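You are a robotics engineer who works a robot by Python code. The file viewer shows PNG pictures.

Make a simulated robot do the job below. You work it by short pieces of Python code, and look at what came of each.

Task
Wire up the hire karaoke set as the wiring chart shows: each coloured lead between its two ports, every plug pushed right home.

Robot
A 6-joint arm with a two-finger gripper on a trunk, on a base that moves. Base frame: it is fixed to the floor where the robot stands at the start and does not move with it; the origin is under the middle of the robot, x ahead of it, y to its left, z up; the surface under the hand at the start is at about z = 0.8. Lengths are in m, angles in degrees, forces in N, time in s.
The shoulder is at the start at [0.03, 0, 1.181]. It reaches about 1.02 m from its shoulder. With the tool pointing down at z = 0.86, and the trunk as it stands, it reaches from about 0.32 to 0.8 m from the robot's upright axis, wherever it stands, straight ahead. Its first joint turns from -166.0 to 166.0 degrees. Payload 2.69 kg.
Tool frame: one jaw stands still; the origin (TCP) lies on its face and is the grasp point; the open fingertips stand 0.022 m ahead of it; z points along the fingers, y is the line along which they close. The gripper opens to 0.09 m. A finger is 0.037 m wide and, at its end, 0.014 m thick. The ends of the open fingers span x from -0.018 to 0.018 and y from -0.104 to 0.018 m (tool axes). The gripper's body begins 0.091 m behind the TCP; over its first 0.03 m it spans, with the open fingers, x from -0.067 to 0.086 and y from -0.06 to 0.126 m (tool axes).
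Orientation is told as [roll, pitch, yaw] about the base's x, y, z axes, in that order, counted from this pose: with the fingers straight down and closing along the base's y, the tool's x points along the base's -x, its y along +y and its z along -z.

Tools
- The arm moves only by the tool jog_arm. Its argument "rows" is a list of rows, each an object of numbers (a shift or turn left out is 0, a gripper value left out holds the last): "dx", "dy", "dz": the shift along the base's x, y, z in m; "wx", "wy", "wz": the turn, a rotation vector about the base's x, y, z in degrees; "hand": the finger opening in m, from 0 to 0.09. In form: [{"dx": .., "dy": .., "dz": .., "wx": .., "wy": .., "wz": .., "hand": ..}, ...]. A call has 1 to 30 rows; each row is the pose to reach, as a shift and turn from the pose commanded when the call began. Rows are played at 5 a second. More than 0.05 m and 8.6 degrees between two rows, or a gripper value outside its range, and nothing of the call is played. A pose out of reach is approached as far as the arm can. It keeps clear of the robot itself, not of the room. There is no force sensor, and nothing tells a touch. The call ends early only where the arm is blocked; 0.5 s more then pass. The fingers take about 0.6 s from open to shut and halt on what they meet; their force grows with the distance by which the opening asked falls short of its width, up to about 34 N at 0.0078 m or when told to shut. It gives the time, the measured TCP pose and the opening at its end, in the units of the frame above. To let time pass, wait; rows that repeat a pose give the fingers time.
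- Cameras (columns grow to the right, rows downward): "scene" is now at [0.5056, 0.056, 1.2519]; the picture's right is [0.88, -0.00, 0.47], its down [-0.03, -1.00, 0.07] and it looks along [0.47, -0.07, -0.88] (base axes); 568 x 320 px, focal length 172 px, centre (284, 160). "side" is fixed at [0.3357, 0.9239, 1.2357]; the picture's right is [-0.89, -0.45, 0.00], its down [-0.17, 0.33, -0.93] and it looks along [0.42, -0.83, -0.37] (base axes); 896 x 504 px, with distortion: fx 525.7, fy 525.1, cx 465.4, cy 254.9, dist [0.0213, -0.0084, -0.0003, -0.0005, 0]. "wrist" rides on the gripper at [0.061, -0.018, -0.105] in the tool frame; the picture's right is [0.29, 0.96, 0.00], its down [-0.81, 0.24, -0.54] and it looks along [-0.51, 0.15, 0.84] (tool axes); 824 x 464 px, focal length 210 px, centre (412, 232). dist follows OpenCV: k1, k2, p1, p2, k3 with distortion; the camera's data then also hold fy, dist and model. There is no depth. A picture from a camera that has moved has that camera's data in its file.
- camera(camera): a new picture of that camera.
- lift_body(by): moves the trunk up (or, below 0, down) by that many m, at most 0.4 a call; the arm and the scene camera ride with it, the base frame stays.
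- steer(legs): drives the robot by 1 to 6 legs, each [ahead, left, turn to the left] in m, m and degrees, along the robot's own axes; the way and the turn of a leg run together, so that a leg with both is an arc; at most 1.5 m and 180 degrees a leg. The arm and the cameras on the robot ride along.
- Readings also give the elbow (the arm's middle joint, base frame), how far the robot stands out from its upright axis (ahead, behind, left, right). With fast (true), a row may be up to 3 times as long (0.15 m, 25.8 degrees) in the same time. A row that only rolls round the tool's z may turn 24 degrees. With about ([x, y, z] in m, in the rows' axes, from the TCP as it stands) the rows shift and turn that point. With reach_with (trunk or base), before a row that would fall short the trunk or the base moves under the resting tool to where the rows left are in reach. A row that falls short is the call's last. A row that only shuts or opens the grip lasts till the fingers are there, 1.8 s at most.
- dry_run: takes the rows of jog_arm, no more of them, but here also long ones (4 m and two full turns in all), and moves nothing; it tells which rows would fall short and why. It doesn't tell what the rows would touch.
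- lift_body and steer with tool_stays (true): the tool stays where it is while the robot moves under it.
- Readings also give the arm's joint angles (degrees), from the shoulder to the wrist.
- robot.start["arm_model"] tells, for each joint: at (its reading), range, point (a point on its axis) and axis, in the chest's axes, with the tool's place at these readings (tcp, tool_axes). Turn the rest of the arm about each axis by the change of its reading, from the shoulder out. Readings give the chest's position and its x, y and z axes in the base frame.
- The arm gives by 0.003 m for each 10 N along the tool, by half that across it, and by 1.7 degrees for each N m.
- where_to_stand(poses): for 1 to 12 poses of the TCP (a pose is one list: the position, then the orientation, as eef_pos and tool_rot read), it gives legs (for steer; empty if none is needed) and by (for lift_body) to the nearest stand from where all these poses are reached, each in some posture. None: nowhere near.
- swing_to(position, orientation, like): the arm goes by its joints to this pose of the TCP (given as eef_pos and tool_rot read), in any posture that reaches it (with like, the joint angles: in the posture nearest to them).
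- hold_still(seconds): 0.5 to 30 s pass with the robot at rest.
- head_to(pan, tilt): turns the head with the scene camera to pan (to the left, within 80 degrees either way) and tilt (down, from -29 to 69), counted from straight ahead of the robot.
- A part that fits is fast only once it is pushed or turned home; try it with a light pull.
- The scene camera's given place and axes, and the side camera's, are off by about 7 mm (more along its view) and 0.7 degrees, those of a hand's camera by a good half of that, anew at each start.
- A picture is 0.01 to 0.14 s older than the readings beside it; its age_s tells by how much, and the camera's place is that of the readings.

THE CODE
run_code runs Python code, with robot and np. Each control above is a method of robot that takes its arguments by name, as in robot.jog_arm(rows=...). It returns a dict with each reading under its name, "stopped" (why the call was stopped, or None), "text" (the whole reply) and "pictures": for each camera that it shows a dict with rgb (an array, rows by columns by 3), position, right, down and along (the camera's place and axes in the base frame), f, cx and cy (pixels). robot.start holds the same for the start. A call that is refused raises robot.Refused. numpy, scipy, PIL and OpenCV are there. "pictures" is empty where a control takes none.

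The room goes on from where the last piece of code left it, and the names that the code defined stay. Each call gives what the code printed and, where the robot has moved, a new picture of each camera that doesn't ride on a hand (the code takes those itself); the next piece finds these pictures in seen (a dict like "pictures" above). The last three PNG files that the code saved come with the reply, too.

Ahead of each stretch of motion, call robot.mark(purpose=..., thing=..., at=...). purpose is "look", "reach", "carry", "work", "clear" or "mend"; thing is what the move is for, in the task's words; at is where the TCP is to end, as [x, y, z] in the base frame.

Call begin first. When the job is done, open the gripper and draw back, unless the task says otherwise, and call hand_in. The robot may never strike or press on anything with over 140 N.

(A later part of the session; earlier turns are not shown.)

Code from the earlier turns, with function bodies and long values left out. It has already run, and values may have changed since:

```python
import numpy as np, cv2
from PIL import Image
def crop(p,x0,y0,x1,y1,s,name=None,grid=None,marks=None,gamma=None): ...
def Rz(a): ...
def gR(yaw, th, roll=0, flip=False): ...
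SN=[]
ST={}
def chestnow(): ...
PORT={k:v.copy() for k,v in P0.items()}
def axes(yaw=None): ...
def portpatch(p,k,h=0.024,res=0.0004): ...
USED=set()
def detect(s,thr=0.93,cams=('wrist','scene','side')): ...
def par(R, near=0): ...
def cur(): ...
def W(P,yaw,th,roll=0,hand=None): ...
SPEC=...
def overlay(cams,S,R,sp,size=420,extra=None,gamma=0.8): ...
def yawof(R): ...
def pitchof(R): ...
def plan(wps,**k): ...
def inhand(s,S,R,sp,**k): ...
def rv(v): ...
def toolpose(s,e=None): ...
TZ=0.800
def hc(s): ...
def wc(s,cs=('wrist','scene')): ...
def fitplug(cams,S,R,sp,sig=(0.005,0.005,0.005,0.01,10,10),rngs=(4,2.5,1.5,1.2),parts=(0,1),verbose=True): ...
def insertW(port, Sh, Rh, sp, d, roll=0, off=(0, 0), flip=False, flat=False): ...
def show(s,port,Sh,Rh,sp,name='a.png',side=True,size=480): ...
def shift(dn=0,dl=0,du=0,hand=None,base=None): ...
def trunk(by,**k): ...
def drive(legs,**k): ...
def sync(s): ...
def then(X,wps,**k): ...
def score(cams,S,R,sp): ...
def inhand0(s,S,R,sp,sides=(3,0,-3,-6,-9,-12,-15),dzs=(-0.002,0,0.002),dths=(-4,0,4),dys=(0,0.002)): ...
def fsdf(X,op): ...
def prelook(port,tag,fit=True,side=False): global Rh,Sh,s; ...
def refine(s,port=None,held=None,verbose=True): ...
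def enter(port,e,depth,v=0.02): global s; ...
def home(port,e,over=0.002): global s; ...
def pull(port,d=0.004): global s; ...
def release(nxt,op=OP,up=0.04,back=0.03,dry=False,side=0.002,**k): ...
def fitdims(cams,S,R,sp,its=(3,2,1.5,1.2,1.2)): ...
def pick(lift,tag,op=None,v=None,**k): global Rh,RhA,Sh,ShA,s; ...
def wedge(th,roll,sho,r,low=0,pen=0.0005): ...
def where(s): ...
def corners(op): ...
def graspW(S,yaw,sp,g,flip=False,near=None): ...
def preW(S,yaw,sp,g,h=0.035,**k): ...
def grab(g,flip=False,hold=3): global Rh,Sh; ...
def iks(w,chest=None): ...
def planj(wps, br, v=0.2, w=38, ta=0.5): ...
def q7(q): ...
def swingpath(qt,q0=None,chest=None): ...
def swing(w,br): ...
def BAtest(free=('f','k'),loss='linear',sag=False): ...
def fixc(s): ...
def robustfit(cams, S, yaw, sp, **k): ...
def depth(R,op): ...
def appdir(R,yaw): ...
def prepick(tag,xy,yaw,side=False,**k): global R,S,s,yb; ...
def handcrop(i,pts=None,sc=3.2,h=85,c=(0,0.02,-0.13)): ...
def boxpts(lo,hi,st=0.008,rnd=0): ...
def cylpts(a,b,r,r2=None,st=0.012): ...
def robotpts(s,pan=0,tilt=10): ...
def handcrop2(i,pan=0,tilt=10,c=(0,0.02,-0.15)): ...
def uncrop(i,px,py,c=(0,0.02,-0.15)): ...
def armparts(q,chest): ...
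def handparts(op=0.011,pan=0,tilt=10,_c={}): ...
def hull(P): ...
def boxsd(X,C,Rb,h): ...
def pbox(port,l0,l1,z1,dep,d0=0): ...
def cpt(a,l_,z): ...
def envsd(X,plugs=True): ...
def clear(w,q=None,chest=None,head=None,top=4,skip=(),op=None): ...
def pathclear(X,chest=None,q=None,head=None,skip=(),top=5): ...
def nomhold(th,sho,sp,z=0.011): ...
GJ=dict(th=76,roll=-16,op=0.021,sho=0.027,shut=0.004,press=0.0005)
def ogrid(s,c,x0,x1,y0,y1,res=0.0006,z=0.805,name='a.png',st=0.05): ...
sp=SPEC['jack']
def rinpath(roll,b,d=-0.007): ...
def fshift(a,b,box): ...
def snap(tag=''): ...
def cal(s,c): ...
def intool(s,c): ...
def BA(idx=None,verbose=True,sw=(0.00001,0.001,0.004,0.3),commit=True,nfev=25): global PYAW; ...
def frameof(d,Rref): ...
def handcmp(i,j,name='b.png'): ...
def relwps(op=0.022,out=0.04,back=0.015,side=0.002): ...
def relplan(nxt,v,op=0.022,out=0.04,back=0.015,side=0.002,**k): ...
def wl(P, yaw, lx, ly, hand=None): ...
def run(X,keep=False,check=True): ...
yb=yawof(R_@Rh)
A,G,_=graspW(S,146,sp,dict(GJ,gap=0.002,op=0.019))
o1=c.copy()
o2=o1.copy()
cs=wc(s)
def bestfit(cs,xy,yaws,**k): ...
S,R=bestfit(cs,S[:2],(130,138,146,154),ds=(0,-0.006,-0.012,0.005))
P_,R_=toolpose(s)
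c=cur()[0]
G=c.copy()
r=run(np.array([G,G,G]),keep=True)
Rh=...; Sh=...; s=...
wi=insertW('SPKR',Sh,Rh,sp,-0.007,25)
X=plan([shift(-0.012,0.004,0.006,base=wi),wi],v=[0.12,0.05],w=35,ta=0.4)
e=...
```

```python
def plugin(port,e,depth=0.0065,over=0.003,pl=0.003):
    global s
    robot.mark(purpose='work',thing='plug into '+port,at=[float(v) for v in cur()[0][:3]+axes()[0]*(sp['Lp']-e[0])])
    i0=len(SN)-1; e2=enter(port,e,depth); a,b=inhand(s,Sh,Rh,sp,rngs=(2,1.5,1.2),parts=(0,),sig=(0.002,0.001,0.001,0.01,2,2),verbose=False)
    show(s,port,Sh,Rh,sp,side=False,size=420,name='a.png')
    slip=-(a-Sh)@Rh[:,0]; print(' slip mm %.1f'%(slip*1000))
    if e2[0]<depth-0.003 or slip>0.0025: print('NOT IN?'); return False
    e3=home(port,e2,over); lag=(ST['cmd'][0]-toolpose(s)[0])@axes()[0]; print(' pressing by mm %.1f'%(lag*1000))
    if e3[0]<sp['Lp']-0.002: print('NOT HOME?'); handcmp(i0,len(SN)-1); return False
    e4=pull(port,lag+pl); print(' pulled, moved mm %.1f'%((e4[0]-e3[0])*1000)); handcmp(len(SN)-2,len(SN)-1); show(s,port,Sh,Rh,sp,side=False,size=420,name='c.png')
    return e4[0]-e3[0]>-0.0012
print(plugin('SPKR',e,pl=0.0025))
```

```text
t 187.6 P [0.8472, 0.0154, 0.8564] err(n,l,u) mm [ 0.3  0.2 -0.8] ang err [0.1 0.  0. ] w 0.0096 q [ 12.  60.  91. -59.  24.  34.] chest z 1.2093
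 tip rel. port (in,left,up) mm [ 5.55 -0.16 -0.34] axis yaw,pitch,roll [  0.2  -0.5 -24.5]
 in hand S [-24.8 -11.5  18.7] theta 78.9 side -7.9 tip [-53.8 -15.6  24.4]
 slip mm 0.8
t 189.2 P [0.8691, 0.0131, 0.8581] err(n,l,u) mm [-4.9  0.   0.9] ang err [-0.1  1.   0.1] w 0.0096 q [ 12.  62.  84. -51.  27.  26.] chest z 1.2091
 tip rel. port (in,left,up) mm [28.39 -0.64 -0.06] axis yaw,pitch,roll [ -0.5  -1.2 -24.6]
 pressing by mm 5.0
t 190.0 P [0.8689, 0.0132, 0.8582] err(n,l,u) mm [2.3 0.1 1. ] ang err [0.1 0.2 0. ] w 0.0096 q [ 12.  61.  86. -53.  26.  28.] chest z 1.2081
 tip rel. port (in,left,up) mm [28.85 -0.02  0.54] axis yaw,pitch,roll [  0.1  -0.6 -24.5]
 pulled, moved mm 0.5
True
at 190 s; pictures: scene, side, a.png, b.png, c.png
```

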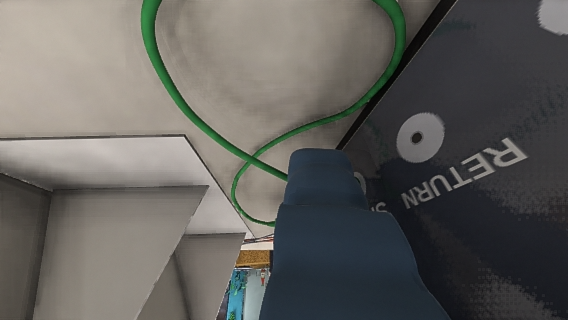

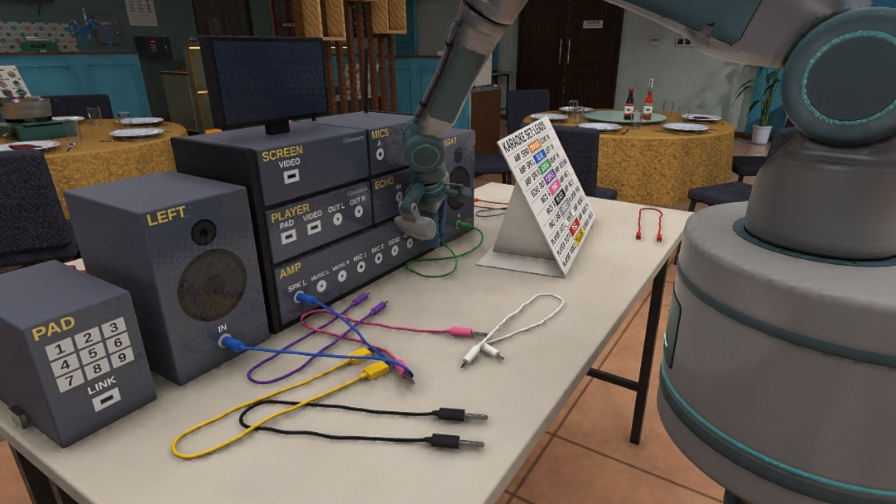

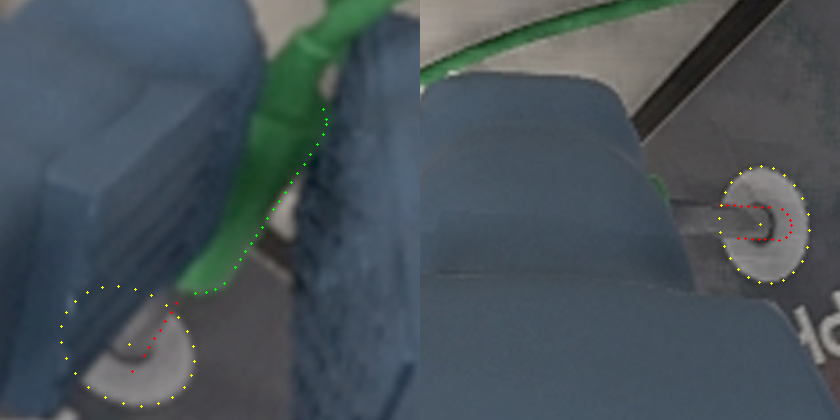

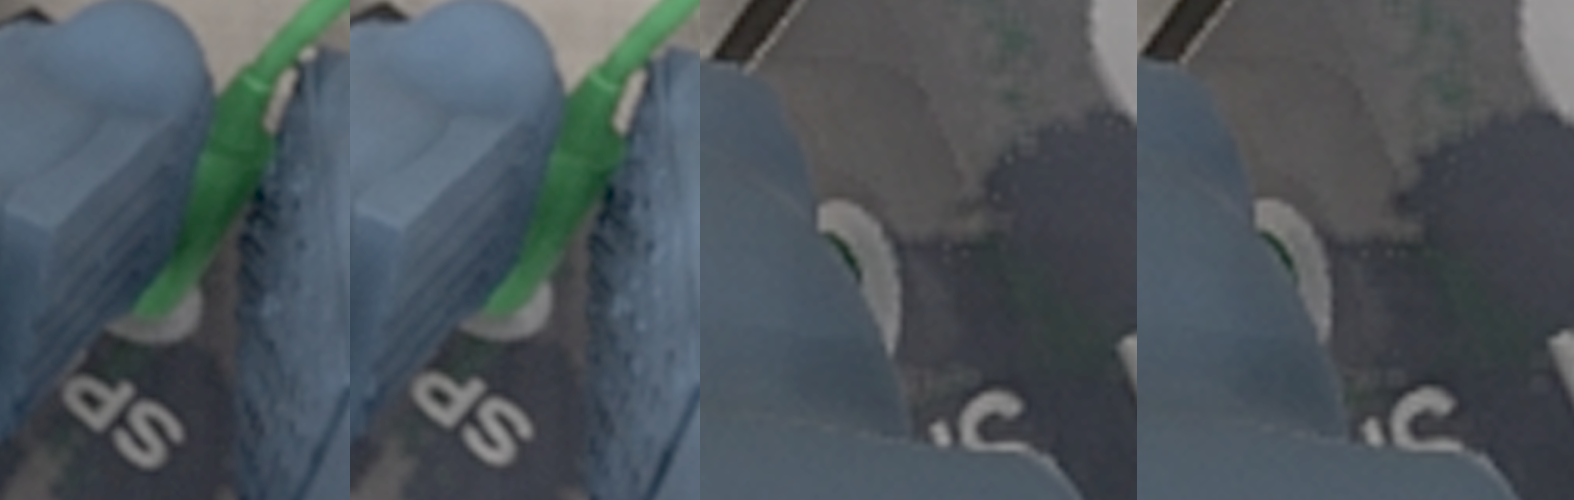

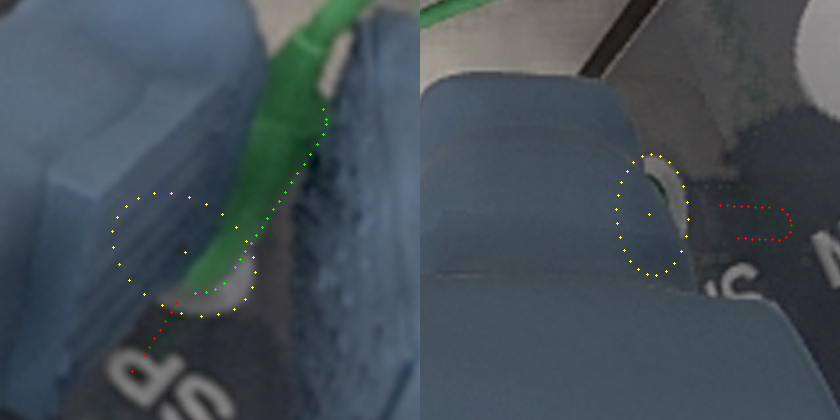

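```python
USED.add('SPKR'); print([(i,x['tag']) for i,x in enumerate(SN)][49:])
i=[k for k,x in enumerate(SN) if x['tag']=='green2 lifted'][0]
a=ogrid(SN[i],'wrist',0.72,0.95,0.15,0.42,0.0004,name=None,st=0.02); b=ogrid(SN[39],'scene',0.72,0.95,0.15,0.55,0.0004,name=None,st=0.02); Image.fromarray(np.hstack([a,b])).save('a.png')
x=SN[-4]; print(x['tag']); Image.fromarray(np.hstack([cv2.resize(portpatch(cal(x,'scene'),k,0.014,0.00005) if not isinstance(portpatch(cal(x,'scene'),k,0.014,0.00005),tuple) else portpatch(cal(x,'scene'),k,0.014,0.00005)[0],(560,560)).astype(np.uint8) for k in('RET','SPKR')])).save('b.png')
spr=SPEC['rca']; GR=dict(th=90,roll=-22,op=0.0158,sho=0.028,mid=0.0115,shut=0.005,press=0.003)
Sr,Rr=nomhold(78,0.028,spr)
for cz in (1.209,1.1,1.0):
    ch=(np.r_[chestnow()[0][:2],cz],chestnow()[1]); print(cz)
    for nm,w in (('p1',graspW(np.array([0.842,0.24,0.806]),-88,spr,GR)[0]),('RET0',insertW('RET',Sr,Rr,spr,0.0132,0)),('RET10',insertW('RET',Sr,Rr,spr,0.0132,10)),('RETpre',insertW('RET',Sr,Rr,spr,-0.01,5)),('EOUT',insertW('EOUT',Sr,Rr,spr,0.0132,5)),('EOUTpre',insertW('EOUT',Sr,Rr,spr,-0.01,5))):
        qs=[q for q in iks(w,ch) if q[4]>0]; print('  ',nm,[q.round(0).tolist() for q in qs],clear(w,qs[0] if qs else None,ch,skip=('table',),top=4))
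```

```text
[(49, 'green drag'), (50, 'RIN pre'), (51, 'RIN in'), (52, 'RIN home'), (53, 'RIN pull'), (54, 'green2 pre'), (55, 'green2 held'), (56, 'green2 regrip'), (57, 'green2 turned'), (58, 'green2 regrip2'), (59, 'green2 lifted'), (60, 'SPKR pre'), (61, 'SPKR in'), (62, 'SPKR home'), (63, 'SPKR pull')]
SPKR pre
1.209
   p1 [] [(29.5, 'head', 'stack'), (59.7, 'fix', 'stack'), (59.8, 'fix', 'SPKL'), (79.8, 'head', 'SPKL')]
   RET0 [[16.0, 61.0, 83.0, 6.0, 24.0, -16.0]] [(2.9, 'teal', 'stack'), (6.5, 'fix', 'stack'), (9.6, 'mov', 'stack'), (12.2, 'mov', 'SPKR')]
   RET10 [[12.0, 61.0, 85.0, -21.0, 23.0, 10.0]] [(2.9, 'teal', 'stack'), (6.5, 'fix', 'stack'), (9.6, 'mov', 'stack'), (13.5, 'mov', 'SPKR')]
   RETpre [[15.0, 59.0, 89.0, -8.0, 20.0, -3.0]] [(12.6, 'mov', 'SPKR'), (26.1, 'teal', 'stack'), (29.7, 'fix', 'stack'), (32.8, 'mov', 'stack')]
   EOUT [[18.0, 51.0, 85.0, -4.0, 32.0, -11.0]] [(2.9, 'teal', 'stack'), (6.5, 'fix', 'stack'), (9.6, 'mov', 'stack'), (18.2, 'head', 'stack')]
   EOUTpre [[19.0, 48.0, 90.0, -4.0, 29.0, -11.0]] [(9.5, 'cam', 'board'), (26.1, 'teal', 'stack'), (29.7, 'fix', 'stack'), (32.8, 'mov', 'stack')]
1.1
   p1 [[-3.0, 45.0, 107.0, -2.0, 6.0, 93.0]] [(29.5, 'head', 'stack'), (59.7, 'fix', 'stack'), (59.8, 'fix', 'SPKL'), (79.8, 'head', 'SPKL')]
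   RET0 [[16.0, 50.0, 86.0, 4.0, 33.0, -15.0]] [(2.9, 'teal', 'stack'), (6.5, 'fix', 'stack'), (9.6, 'mov', 'stack'), (12.2, 'mov', 'SPKR')]
   RET10 [[12.0, 49.0, 87.0, -16.0, 31.0, 4.0]] [(2.9, 'teal', 'stack'), (6.5, 'fix', 'stack'), (9.6, 'mov', 'stack'), (13.5, 'mov', 'SPKR')]
   RETpre [[15.0, 47.0, 92.0, -6.0, 28.0, -5.0]] [(12.6, 'mov', 'SPKR'), (26.1, 'teal', 'stack'), (29.7, 'fix', 'stack'), (32.8, 'mov', 'stack')]
   EOUT [[18.0, 42.0, 83.0, -3.0, 43.0, -12.0]] [(2.9, 'teal', 'stack'), (6.5, 'fix', 'stack'), (9.6, 'mov', 'stack'), (18.2, 'head', 'stack')]
   EOUTpre [[19.0, 39.0, 88.0, -3.0, 40.0, -12.0]] [(9.5, 'cam', 'board'), (26.1, 'teal', 'stack'), (29.7, 'fix', 'stack'), (32.8, 'mov', 'stack')]
1.0
   p1 [[-3.0, 34.0, 107.0, -1.0, 16.0, 91.0]] [(29.5, 'head', 'stack'), (59.7, 'fix', 'stack'), (59.8, 'fix', 'SPKL'), (79.8, 'head', 'SPKL')]
   RET0 [[16.0, 41.0, 84.0, 3.0, 43.0, -14.0]] [(2.9, 'teal', 'stack'), (6.5, 'fix', 'stack'), (9.6, 'mov', 'stack'), (12.2, 'mov', 'SPKR')]
   RET10 [[12.0, 41.0, 86.0, -13.0, 40.0, 0.0]] [(2.9, 'teal', 'stack'), (6.5, 'fix', 'stack'), (9.6, 'mov', 'stack'), (13.5, 'mov', 'SPKR')]
   RETpre [[15.0, 38.0, 90.0, -4.0, 39.0, -7.0]] [(12.6, 'mov', 'SPKR'), (26.1, 'teal', 'stack'), (29.7, 'fix', 'stack'), (32.8, 'mov', 'stack')]
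   EOUT [[18.0, 36.0, 77.0, -2.0, 55.0, -13.0]] [(2.9, 'teal', 'stack'), (6.5, 'fix', 'stack'), (9.6, 'mov', 'stack'), (18.2, 'head', 'stack')]
   EOUTpre [[19.0, 32.0, 82.0, -2.0, 52.0, -13.0]] [(9.5, 'cam', 'board'), (26.1, 'teal', 'stack'), (29.7, 'fix', 'stack'), (32.8, 'mov', 'stack')]
at 190 s; pictures: a.png, b.png
```

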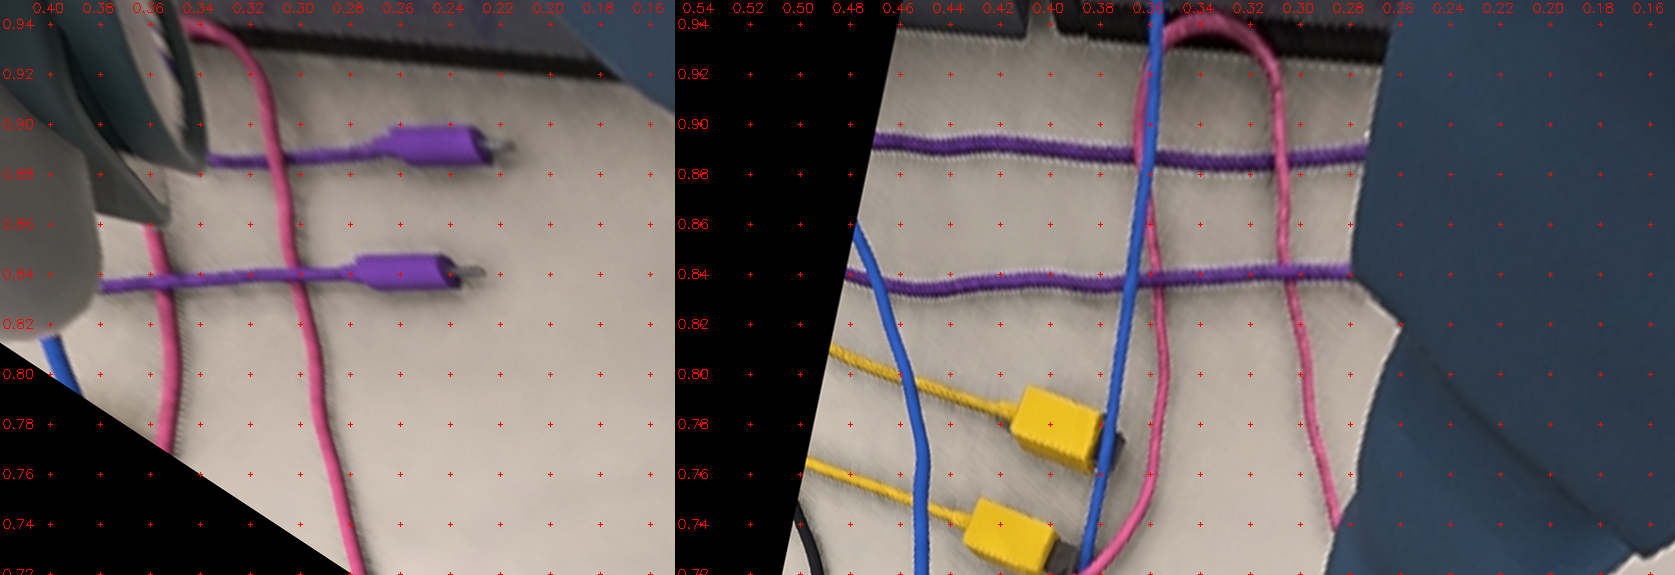

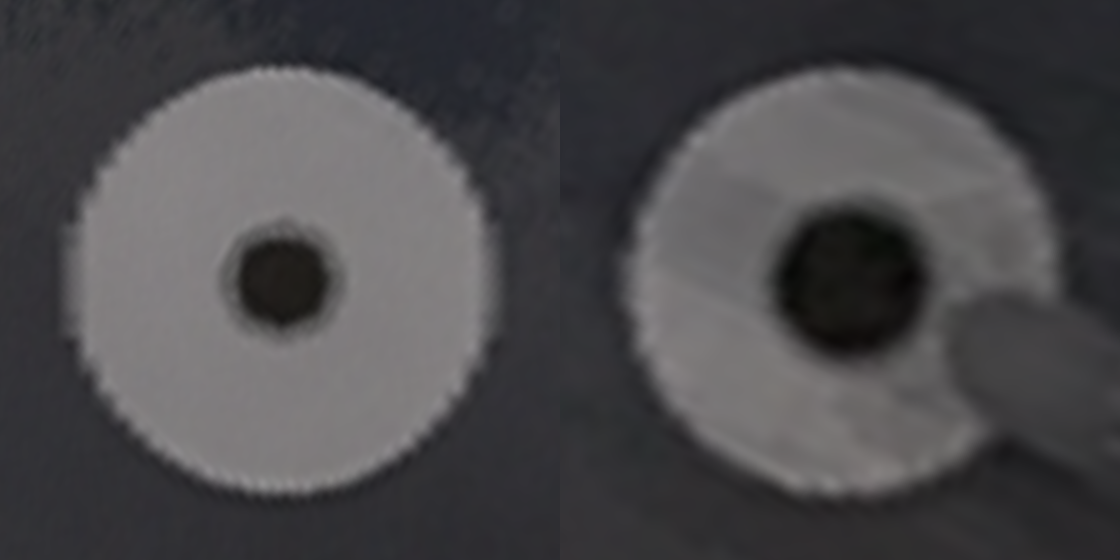

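```python
robot.mark(purpose='clear',thing='green plug in AMP SPK R',at=[0.8,0.13,0.94])
X=relplan([wl([0.80,0.13,0.945],-25,-6,22)],0.16,op=0.024)
if pathclear(X,skip=('SPKR',)):
    run(X); s=snap('green done'); robot.mark(purpose='reach',thing='purple plug',at=[0.83,0.268,0.86])
    trunk(-0.23,tool_stays=True)
    sp=SPEC['rca']; S=np.array([0.842,0.24,0.806]); yb=-88; pw=preW(S,yb,sp,dict(GR,op=0.024),0.036); print(pw.round(3))
    X=plan([wl([0.80,0.22,0.91],-62,-14,8),pw],v=[0.16,0.1],w=40)
    if pathclear(X):
        run(X); prepick('purple1 pre',S[:2],yb,zs=0.001,ps=1.5); Image.fromarray(s['wrist']['rgb']).resize((1236,696),Image.LANCZOS).save('w.png')
```

```text
rows 11 ok True qmin [  2.  46.  86. -54.  26.  28.] qmax [ 12.  62. 103. -44.  32.  61.] step [2. 3. 3. 2. 1. 8.] end [  2.  46. 103. -44.  32.  61.] err 0.0
 clear [(7.7, 'teal', 'stack', 0), (9.1, 'mov', 'stack', 0), (13.4, 'fix', 'stack', 0), (20.1, 'body', 'stack', 0), (29.7, 'fix', 'table', 1)]
t 193.1 P [0.8, 0.1318, 0.9453] err(n,l,u) mm [-0.2  1.8  0.3] ang err [ 0.  -0.   0.4] w 0.0236 q [  2.  46. 103. -44.  32.  61.] chest z 1.2098
t 197.1 P [0.7995, 0.1314, 0.9456] rot [-18.2, -14.4, -22.5] w 0.0236 q [1.7, 25.2, 0.0, 96.5, -27.5, 54.4, 38.2] base [0.1969, 0.2453, -0.6] chest z 0.9795 stopped None
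[  0.827   0.267   0.861 -88.     90.    -22.      0.024]
rows 12 ok True qmin [ -3.  24.  96. -28.  22.  38.] qmax [  2.  28. 108.  -0.  54.  91.] step [1. 1. 2. 4. 5. 7.] end [ -3.  28. 108.  -0.  22.  91.] err 0.0
 clear [(30.6, 'mov', 'table', 11), (41.9, 'fix', 'table', 11), (42.3, 'head', 'stack', 9), (62.8, 'fix', 'SPKL', 11), (74.6, 'fix', 'stack', 11)]
t 200.7 P [0.8276, 0.2654, 0.8597] err(n,l,u) mm [ 1.1 -2.  -1.4] ang err [-0.1  0.2 -0.1] w 0.0236 q [ -3.  27. 108.   0.  22.  90.] chest z 0.9795
 plug [0.841  0.2395 0.8061] yaw -89.5 pitch 0.7 scores [22.1, 21.8, 21.8, 21.8, 21.8]
at 201 s; pictures: scene, side, a.png, w.png
```

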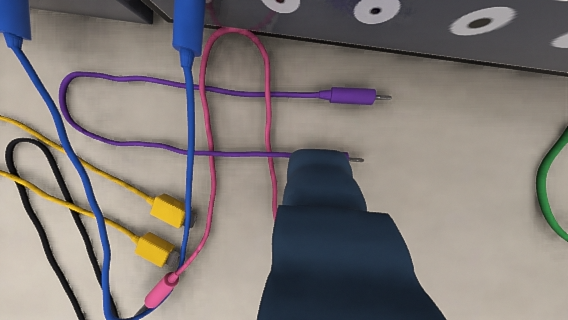

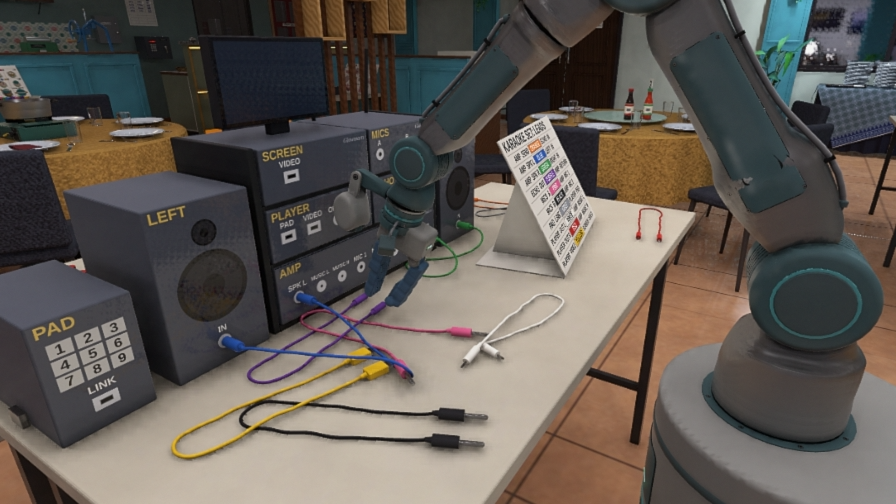

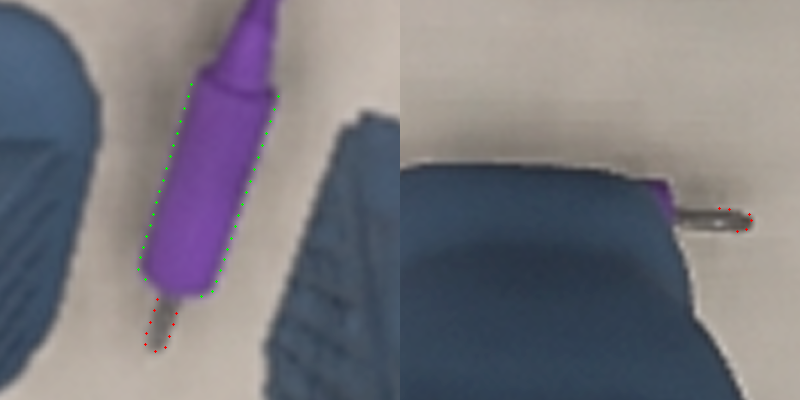

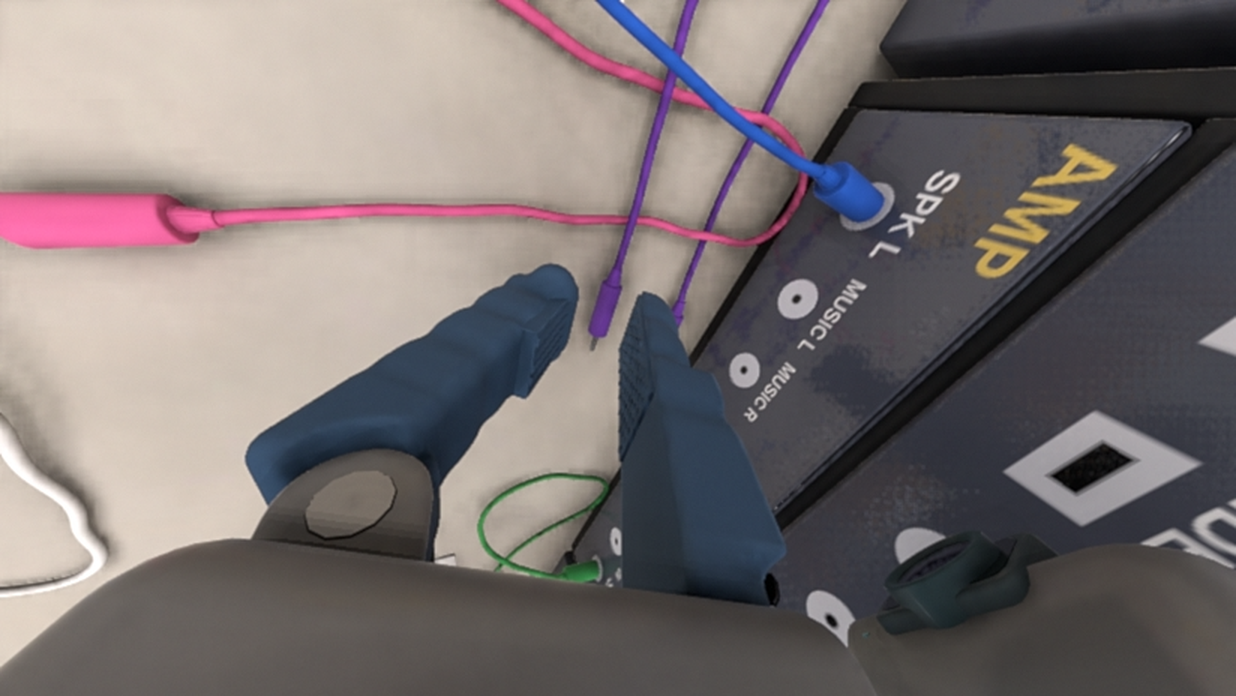

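```python
def grab2(g,flip=False):
    global Sh,Rh
    sync(s); A,G,R_=graspW(S,yb,sp,g,flip=flip,near=ST['yaw']); A0=A.copy(); A0[:3]+=appdir(R_,yb)*0.016
    X=plan([A0,A],v=[0.07,0.04],w=25,ta=0.3); X[:,6]=g['op']; rows=[A*0.5+G*0.5]
    for h in (g['mid'],g['mid'],g['shut'],g['shut'],0.0015,0.0015):
        q=G.copy(); q[6]=h; rows.append(q)
    r=run(np.vstack([X,rows]),keep=True)
    Sh=R_.T@(S-np.array(r['eef_pos'])); Sh[1]=-sp.get('r',sp.get('w')); Rh=R_.T@Rz(yb); return r
r=grab2(GR); print(Sh)
if r['width']>0.006:
    c=cur()[0]; robot.mark(purpose='carry',thing='purple plug to AMP RETURN',at=[0.79,0.12,0.87])
    X=plan([W(c[:3]+[-0.006,-0.008,0.02],c[3],90,-22),W([0.78,0.19,0.87],-60,87,-12),W([0.76,0.12,0.875],-25,82,0)],v=[0.08,0.13,0.13],w=40)
    if pathclear(X,skip=('table',)):
        run(X); s=snap('purple1 lifted'); Sh,Rh=inhand0(s,Sh,Rh,sp,dzs=(-0.003,-0.001,0.001)); Image.fromarray(overlay(hc(s),Sh,Rh,sp,500)).save('a.png')
Image.fromarray(robot.camera(camera='wrist')['pictures']['wrist']['rgb']).resize((1236,696),Image.LANCZOS).save('w.png')
```

```text
t 203.7 P [0.8431, 0.2677, 0.8211] err(n,l,u) mm [0.  0.2 3.7] ang err [ 0.1  0.  -0.4] w 0.0078 q [ -3.  32. 107.  -3.  18.  94.] chest z 0.9784
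[-0.0282 -0.0059  0.0131]
rows 13 ok True qmin [ -3.  25. 105.  -3.  18.  15.] qmax [ 12.  33. 107.   9.  41.  94.] step [ 2.  2.  1.  4.  4. 11.] end [ 12.  25. 106.  -3.  41.  15.] err 0.0
 clear [(29.2, 'head', 'stack', 0), (59.4, 'fix', 'stack', 0), (60.9, 'fix', 'SPKL', 0), (77.4, 'head', 'SPKL', 0), (77.6, 'body', 'board', 12)]
t 206.8 P [0.7595, 0.1197, 0.8766] err(n,l,u) mm [-0.5 -0.3  1.6] ang err [-0.4 -0.1 -0.1] w 0.0078 q [ 12.  25. 107.  -3.  40.  15.] chest z 0.9784
 scores [22.6, 22.6, 22.6]
 fit n [(41, 15), (0, 25)] med res 0.20 sig [0.17 0.1  0.19] [0.  0.8 0.6]
 in hand S [-28.4  -5.5  12.6] theta 91.7 side -0.8 tip [-41.6  -5.7  12.2]
at 207 s; pictures: scene, side, a.png, w.png
```

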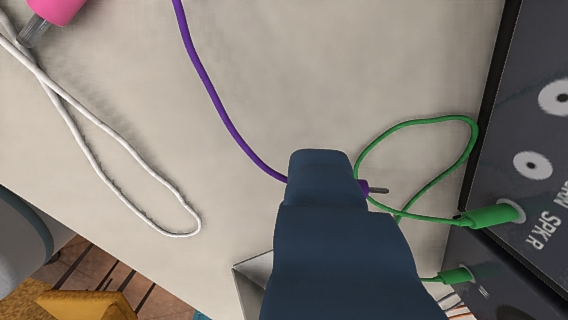

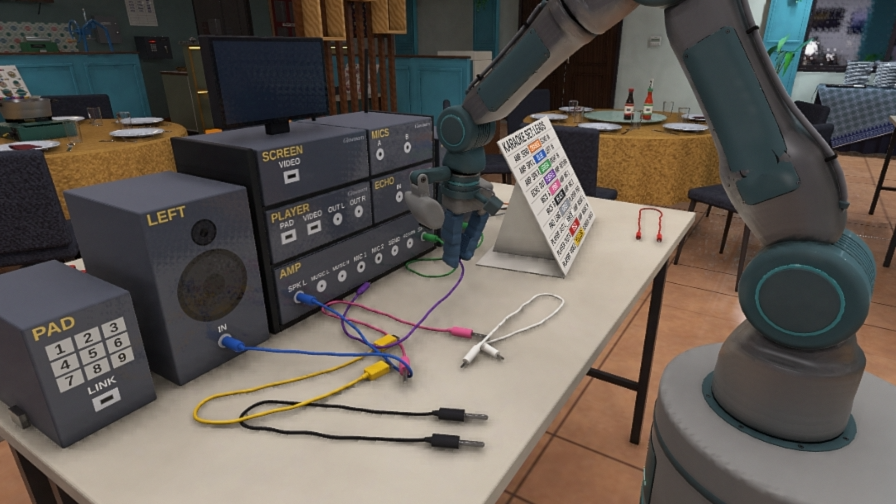

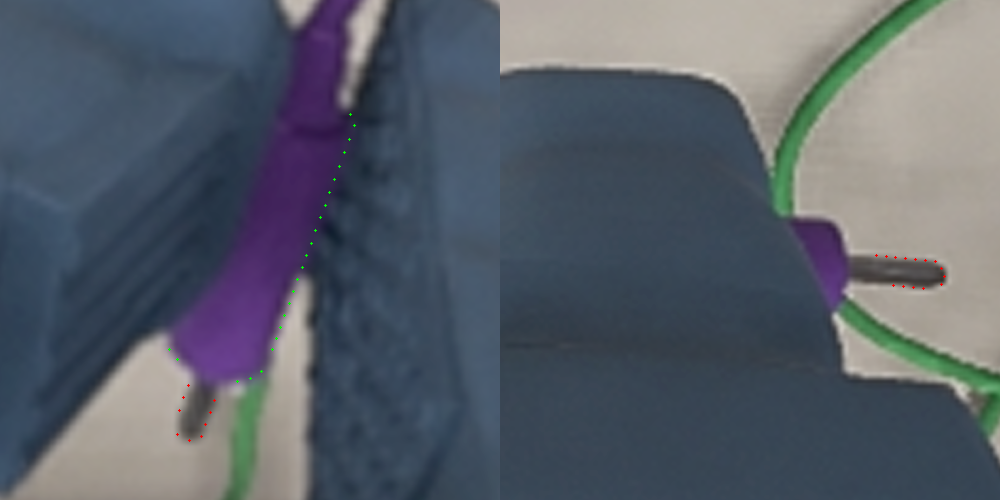

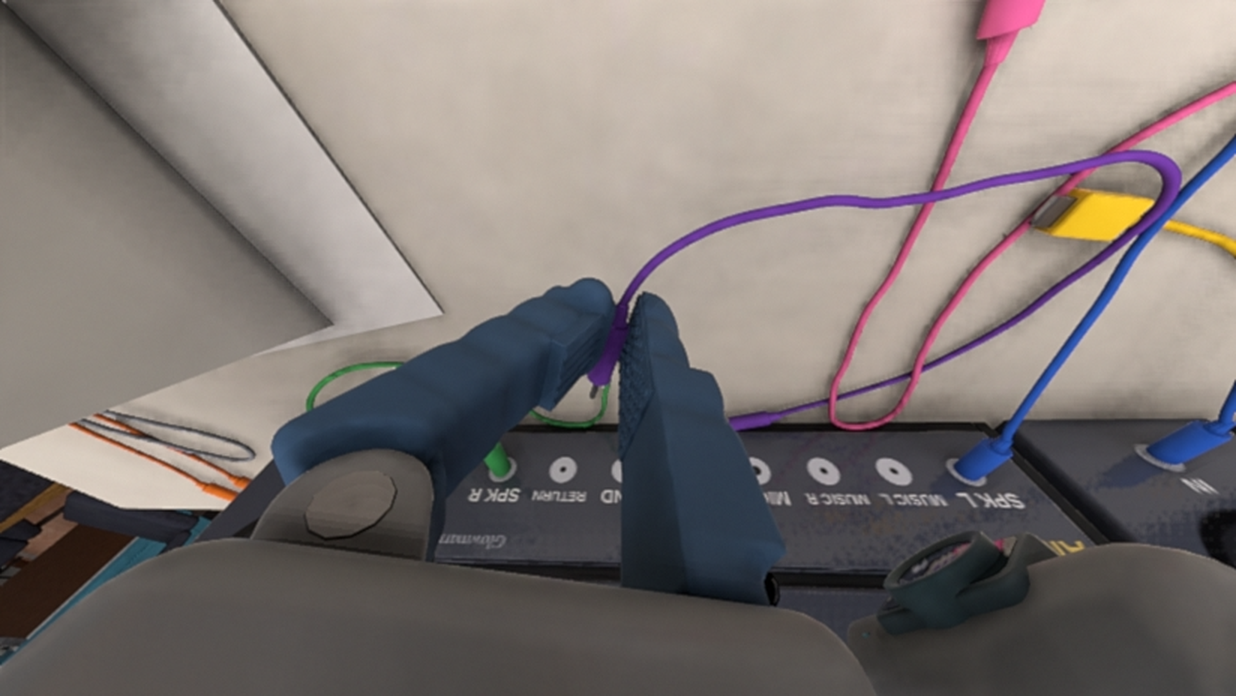

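```python
detect(s,0.94); refine(s)
a=ogrid(s,'wrist',0.55,0.96,0.0,0.55,0.0006,name='a.png',st=0.05); crop(s['side'],280,240,520,400,6,'b.png')
```

```text
rings wMUSL:40/0.11 wMUSR:40/0.07 wMIC1:22/0.07 wRET:40/0.11 sSEND:21/0.24 sRET:40/0.18 e [ 0.5  0.1 -0.8] [ 0.02  0.02 -0.01] dport [0. 0. 0.]
at 207 s; pictures: a.png, b.png
```

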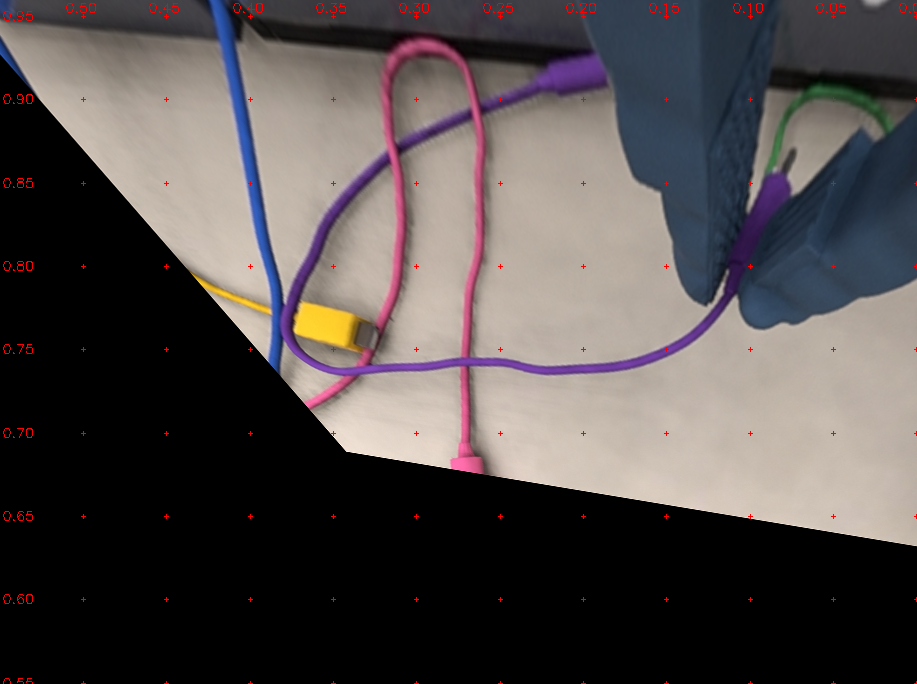

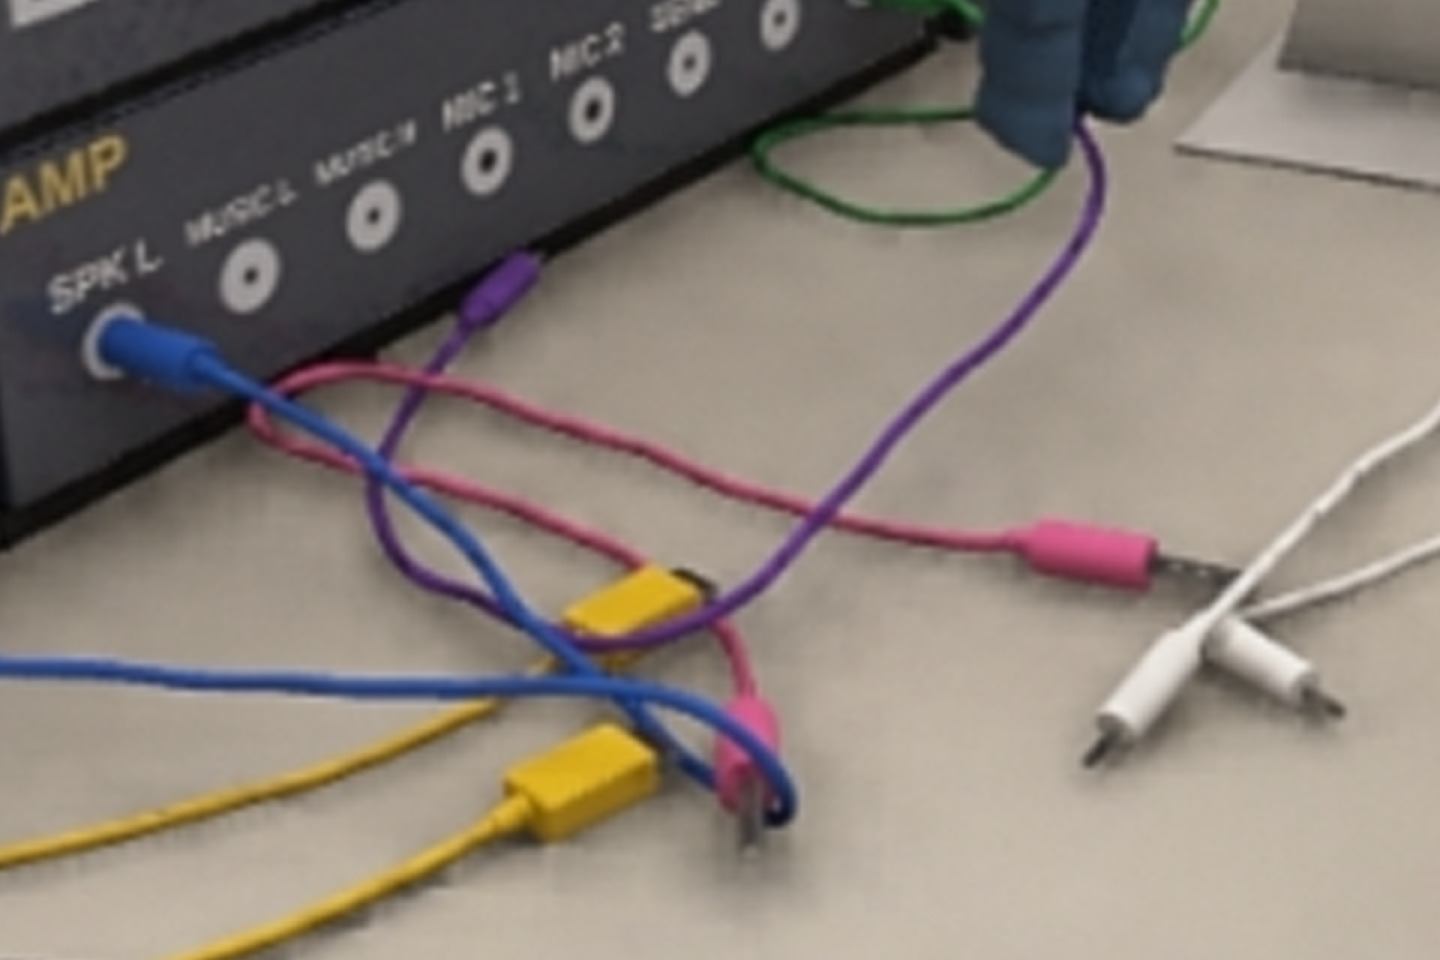

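```python
def insertT(port,Sh,Rh,sp,d,tht,roll=0,off=(0,0)):
    # like insertW, but with the tool tilted back to tht about its own y axis (plug nose-up), tip on the port's axis
    n,l,u=axes(); w=insertW(port,Sh,Rh,sp,d,roll); R=gR(*w[3:6]); dh=Rh[:,0]; th=np.degrees(np.arctan2(-dh[0],dh[2])); a=th-tht
    y=R[:,1]-n*(R[:,1]@n); y/=np.linalg.norm(y); R2=rv(-y*np.radians(a))@R
    P=PORT[port]+n*d+l*off[0]+u*off[1]-R2@(Sh+dh*sp['Lp']); return W(P,*par(R2))
wi=insertT('RET',Sh,Rh,sp,-0.005,79,8); print(wi.round(4),gR(*wi[3:6])@Rh[:,0]); print(clear(insertT('RET',Sh,Rh,sp,0.003,79,8)))
X=plan([W([0.78,0.17,0.96],-20,75,0),W([0.81,0.15,1.02],-12,72,4),W([0.83,0.085,0.92],-6,77,8),shift(-0.014,0.003,0.008,base=wi),wi],v=[0.16,0.14,0.16,0.13,0.04])
if pathclear(X):
    robot.mark(purpose='carry',thing='purple plug to AMP RETURN',at=[float(v) for v in wi[:3]])
    run(X); e=prelook('RET','RET pre'); crop(s['side'],280,220,520,400,6,'b.png'); Image.fromarray(s['wrist']['rgb']).resize((1236,696),Image.LANCZOS).save('w.png')
```

```text
[ 0.8566  0.0574  0.8513 -4.632  79.1132  8.178      nan] [ 0.9742 -0.0621  0.2169]
[(10.8, 'mov', 'SPKR'), (13.1, 'teal', 'stack'), (19.2, 'fix', 'stack'), (21.5, 'mov', 'stack')]
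rows 17 ok True qmin [ 6. 17. 88. -9. 40. -4.] qmax [ 13.  38. 107.  -3.  49.  17.] step [2. 3. 3. 1. 2. 3.] end [13. 38. 88. -9. 42. -4.] err 0.0
 clear [(13.5, 'mov', 'SPKR', 16), (21.1, 'teal', 'stack', 16), (25.9, 'fix', 'table', 16), (27.2, 'fix', 'stack', 16), (29.6, 'mov', 'stack', 16)]
t 211.2 P [0.8567, 0.0581, 0.8501] err(n,l,u) mm [-0.   0.7 -1.2] ang err [-0.   0.1 -0.1] w 0.0078 q [14. 38. 89. -9. 42. -4.] chest z 0.9779
 rings wMUSR:31/0.08 wMIC1:40/0.09 wMIC2:33/0.15 sSEND:36/0.11 sRET:33/0.10 e [ 0.2  0.2 -0.3] [-0.04 -0.   -0.  ] dport [ 0.21 -0.22 -0.18]
 tip rel. port (in,left,up) mm [-4.82  0.93 -0.24] axis yaw,pitch,roll [  1.8  12.4 -28.1]
 fit n [(34, 13), (0, 15)] med res 0.18 sig [0.13 0.1  0.2 ] [0.  0.7 0.5]
 in hand S [-28.6  -5.4  11.9] theta 88.9 side -0.6 tip [-41.8  -5.6  12.2]
 tip rel. port (in,left,up) mm [-4.65  1.09 -0.25] axis yaw,pitch,roll [  1.6   9.6 -28.3]
at 211 s; pictures: scene, side, a.png, b.png, w.png
```

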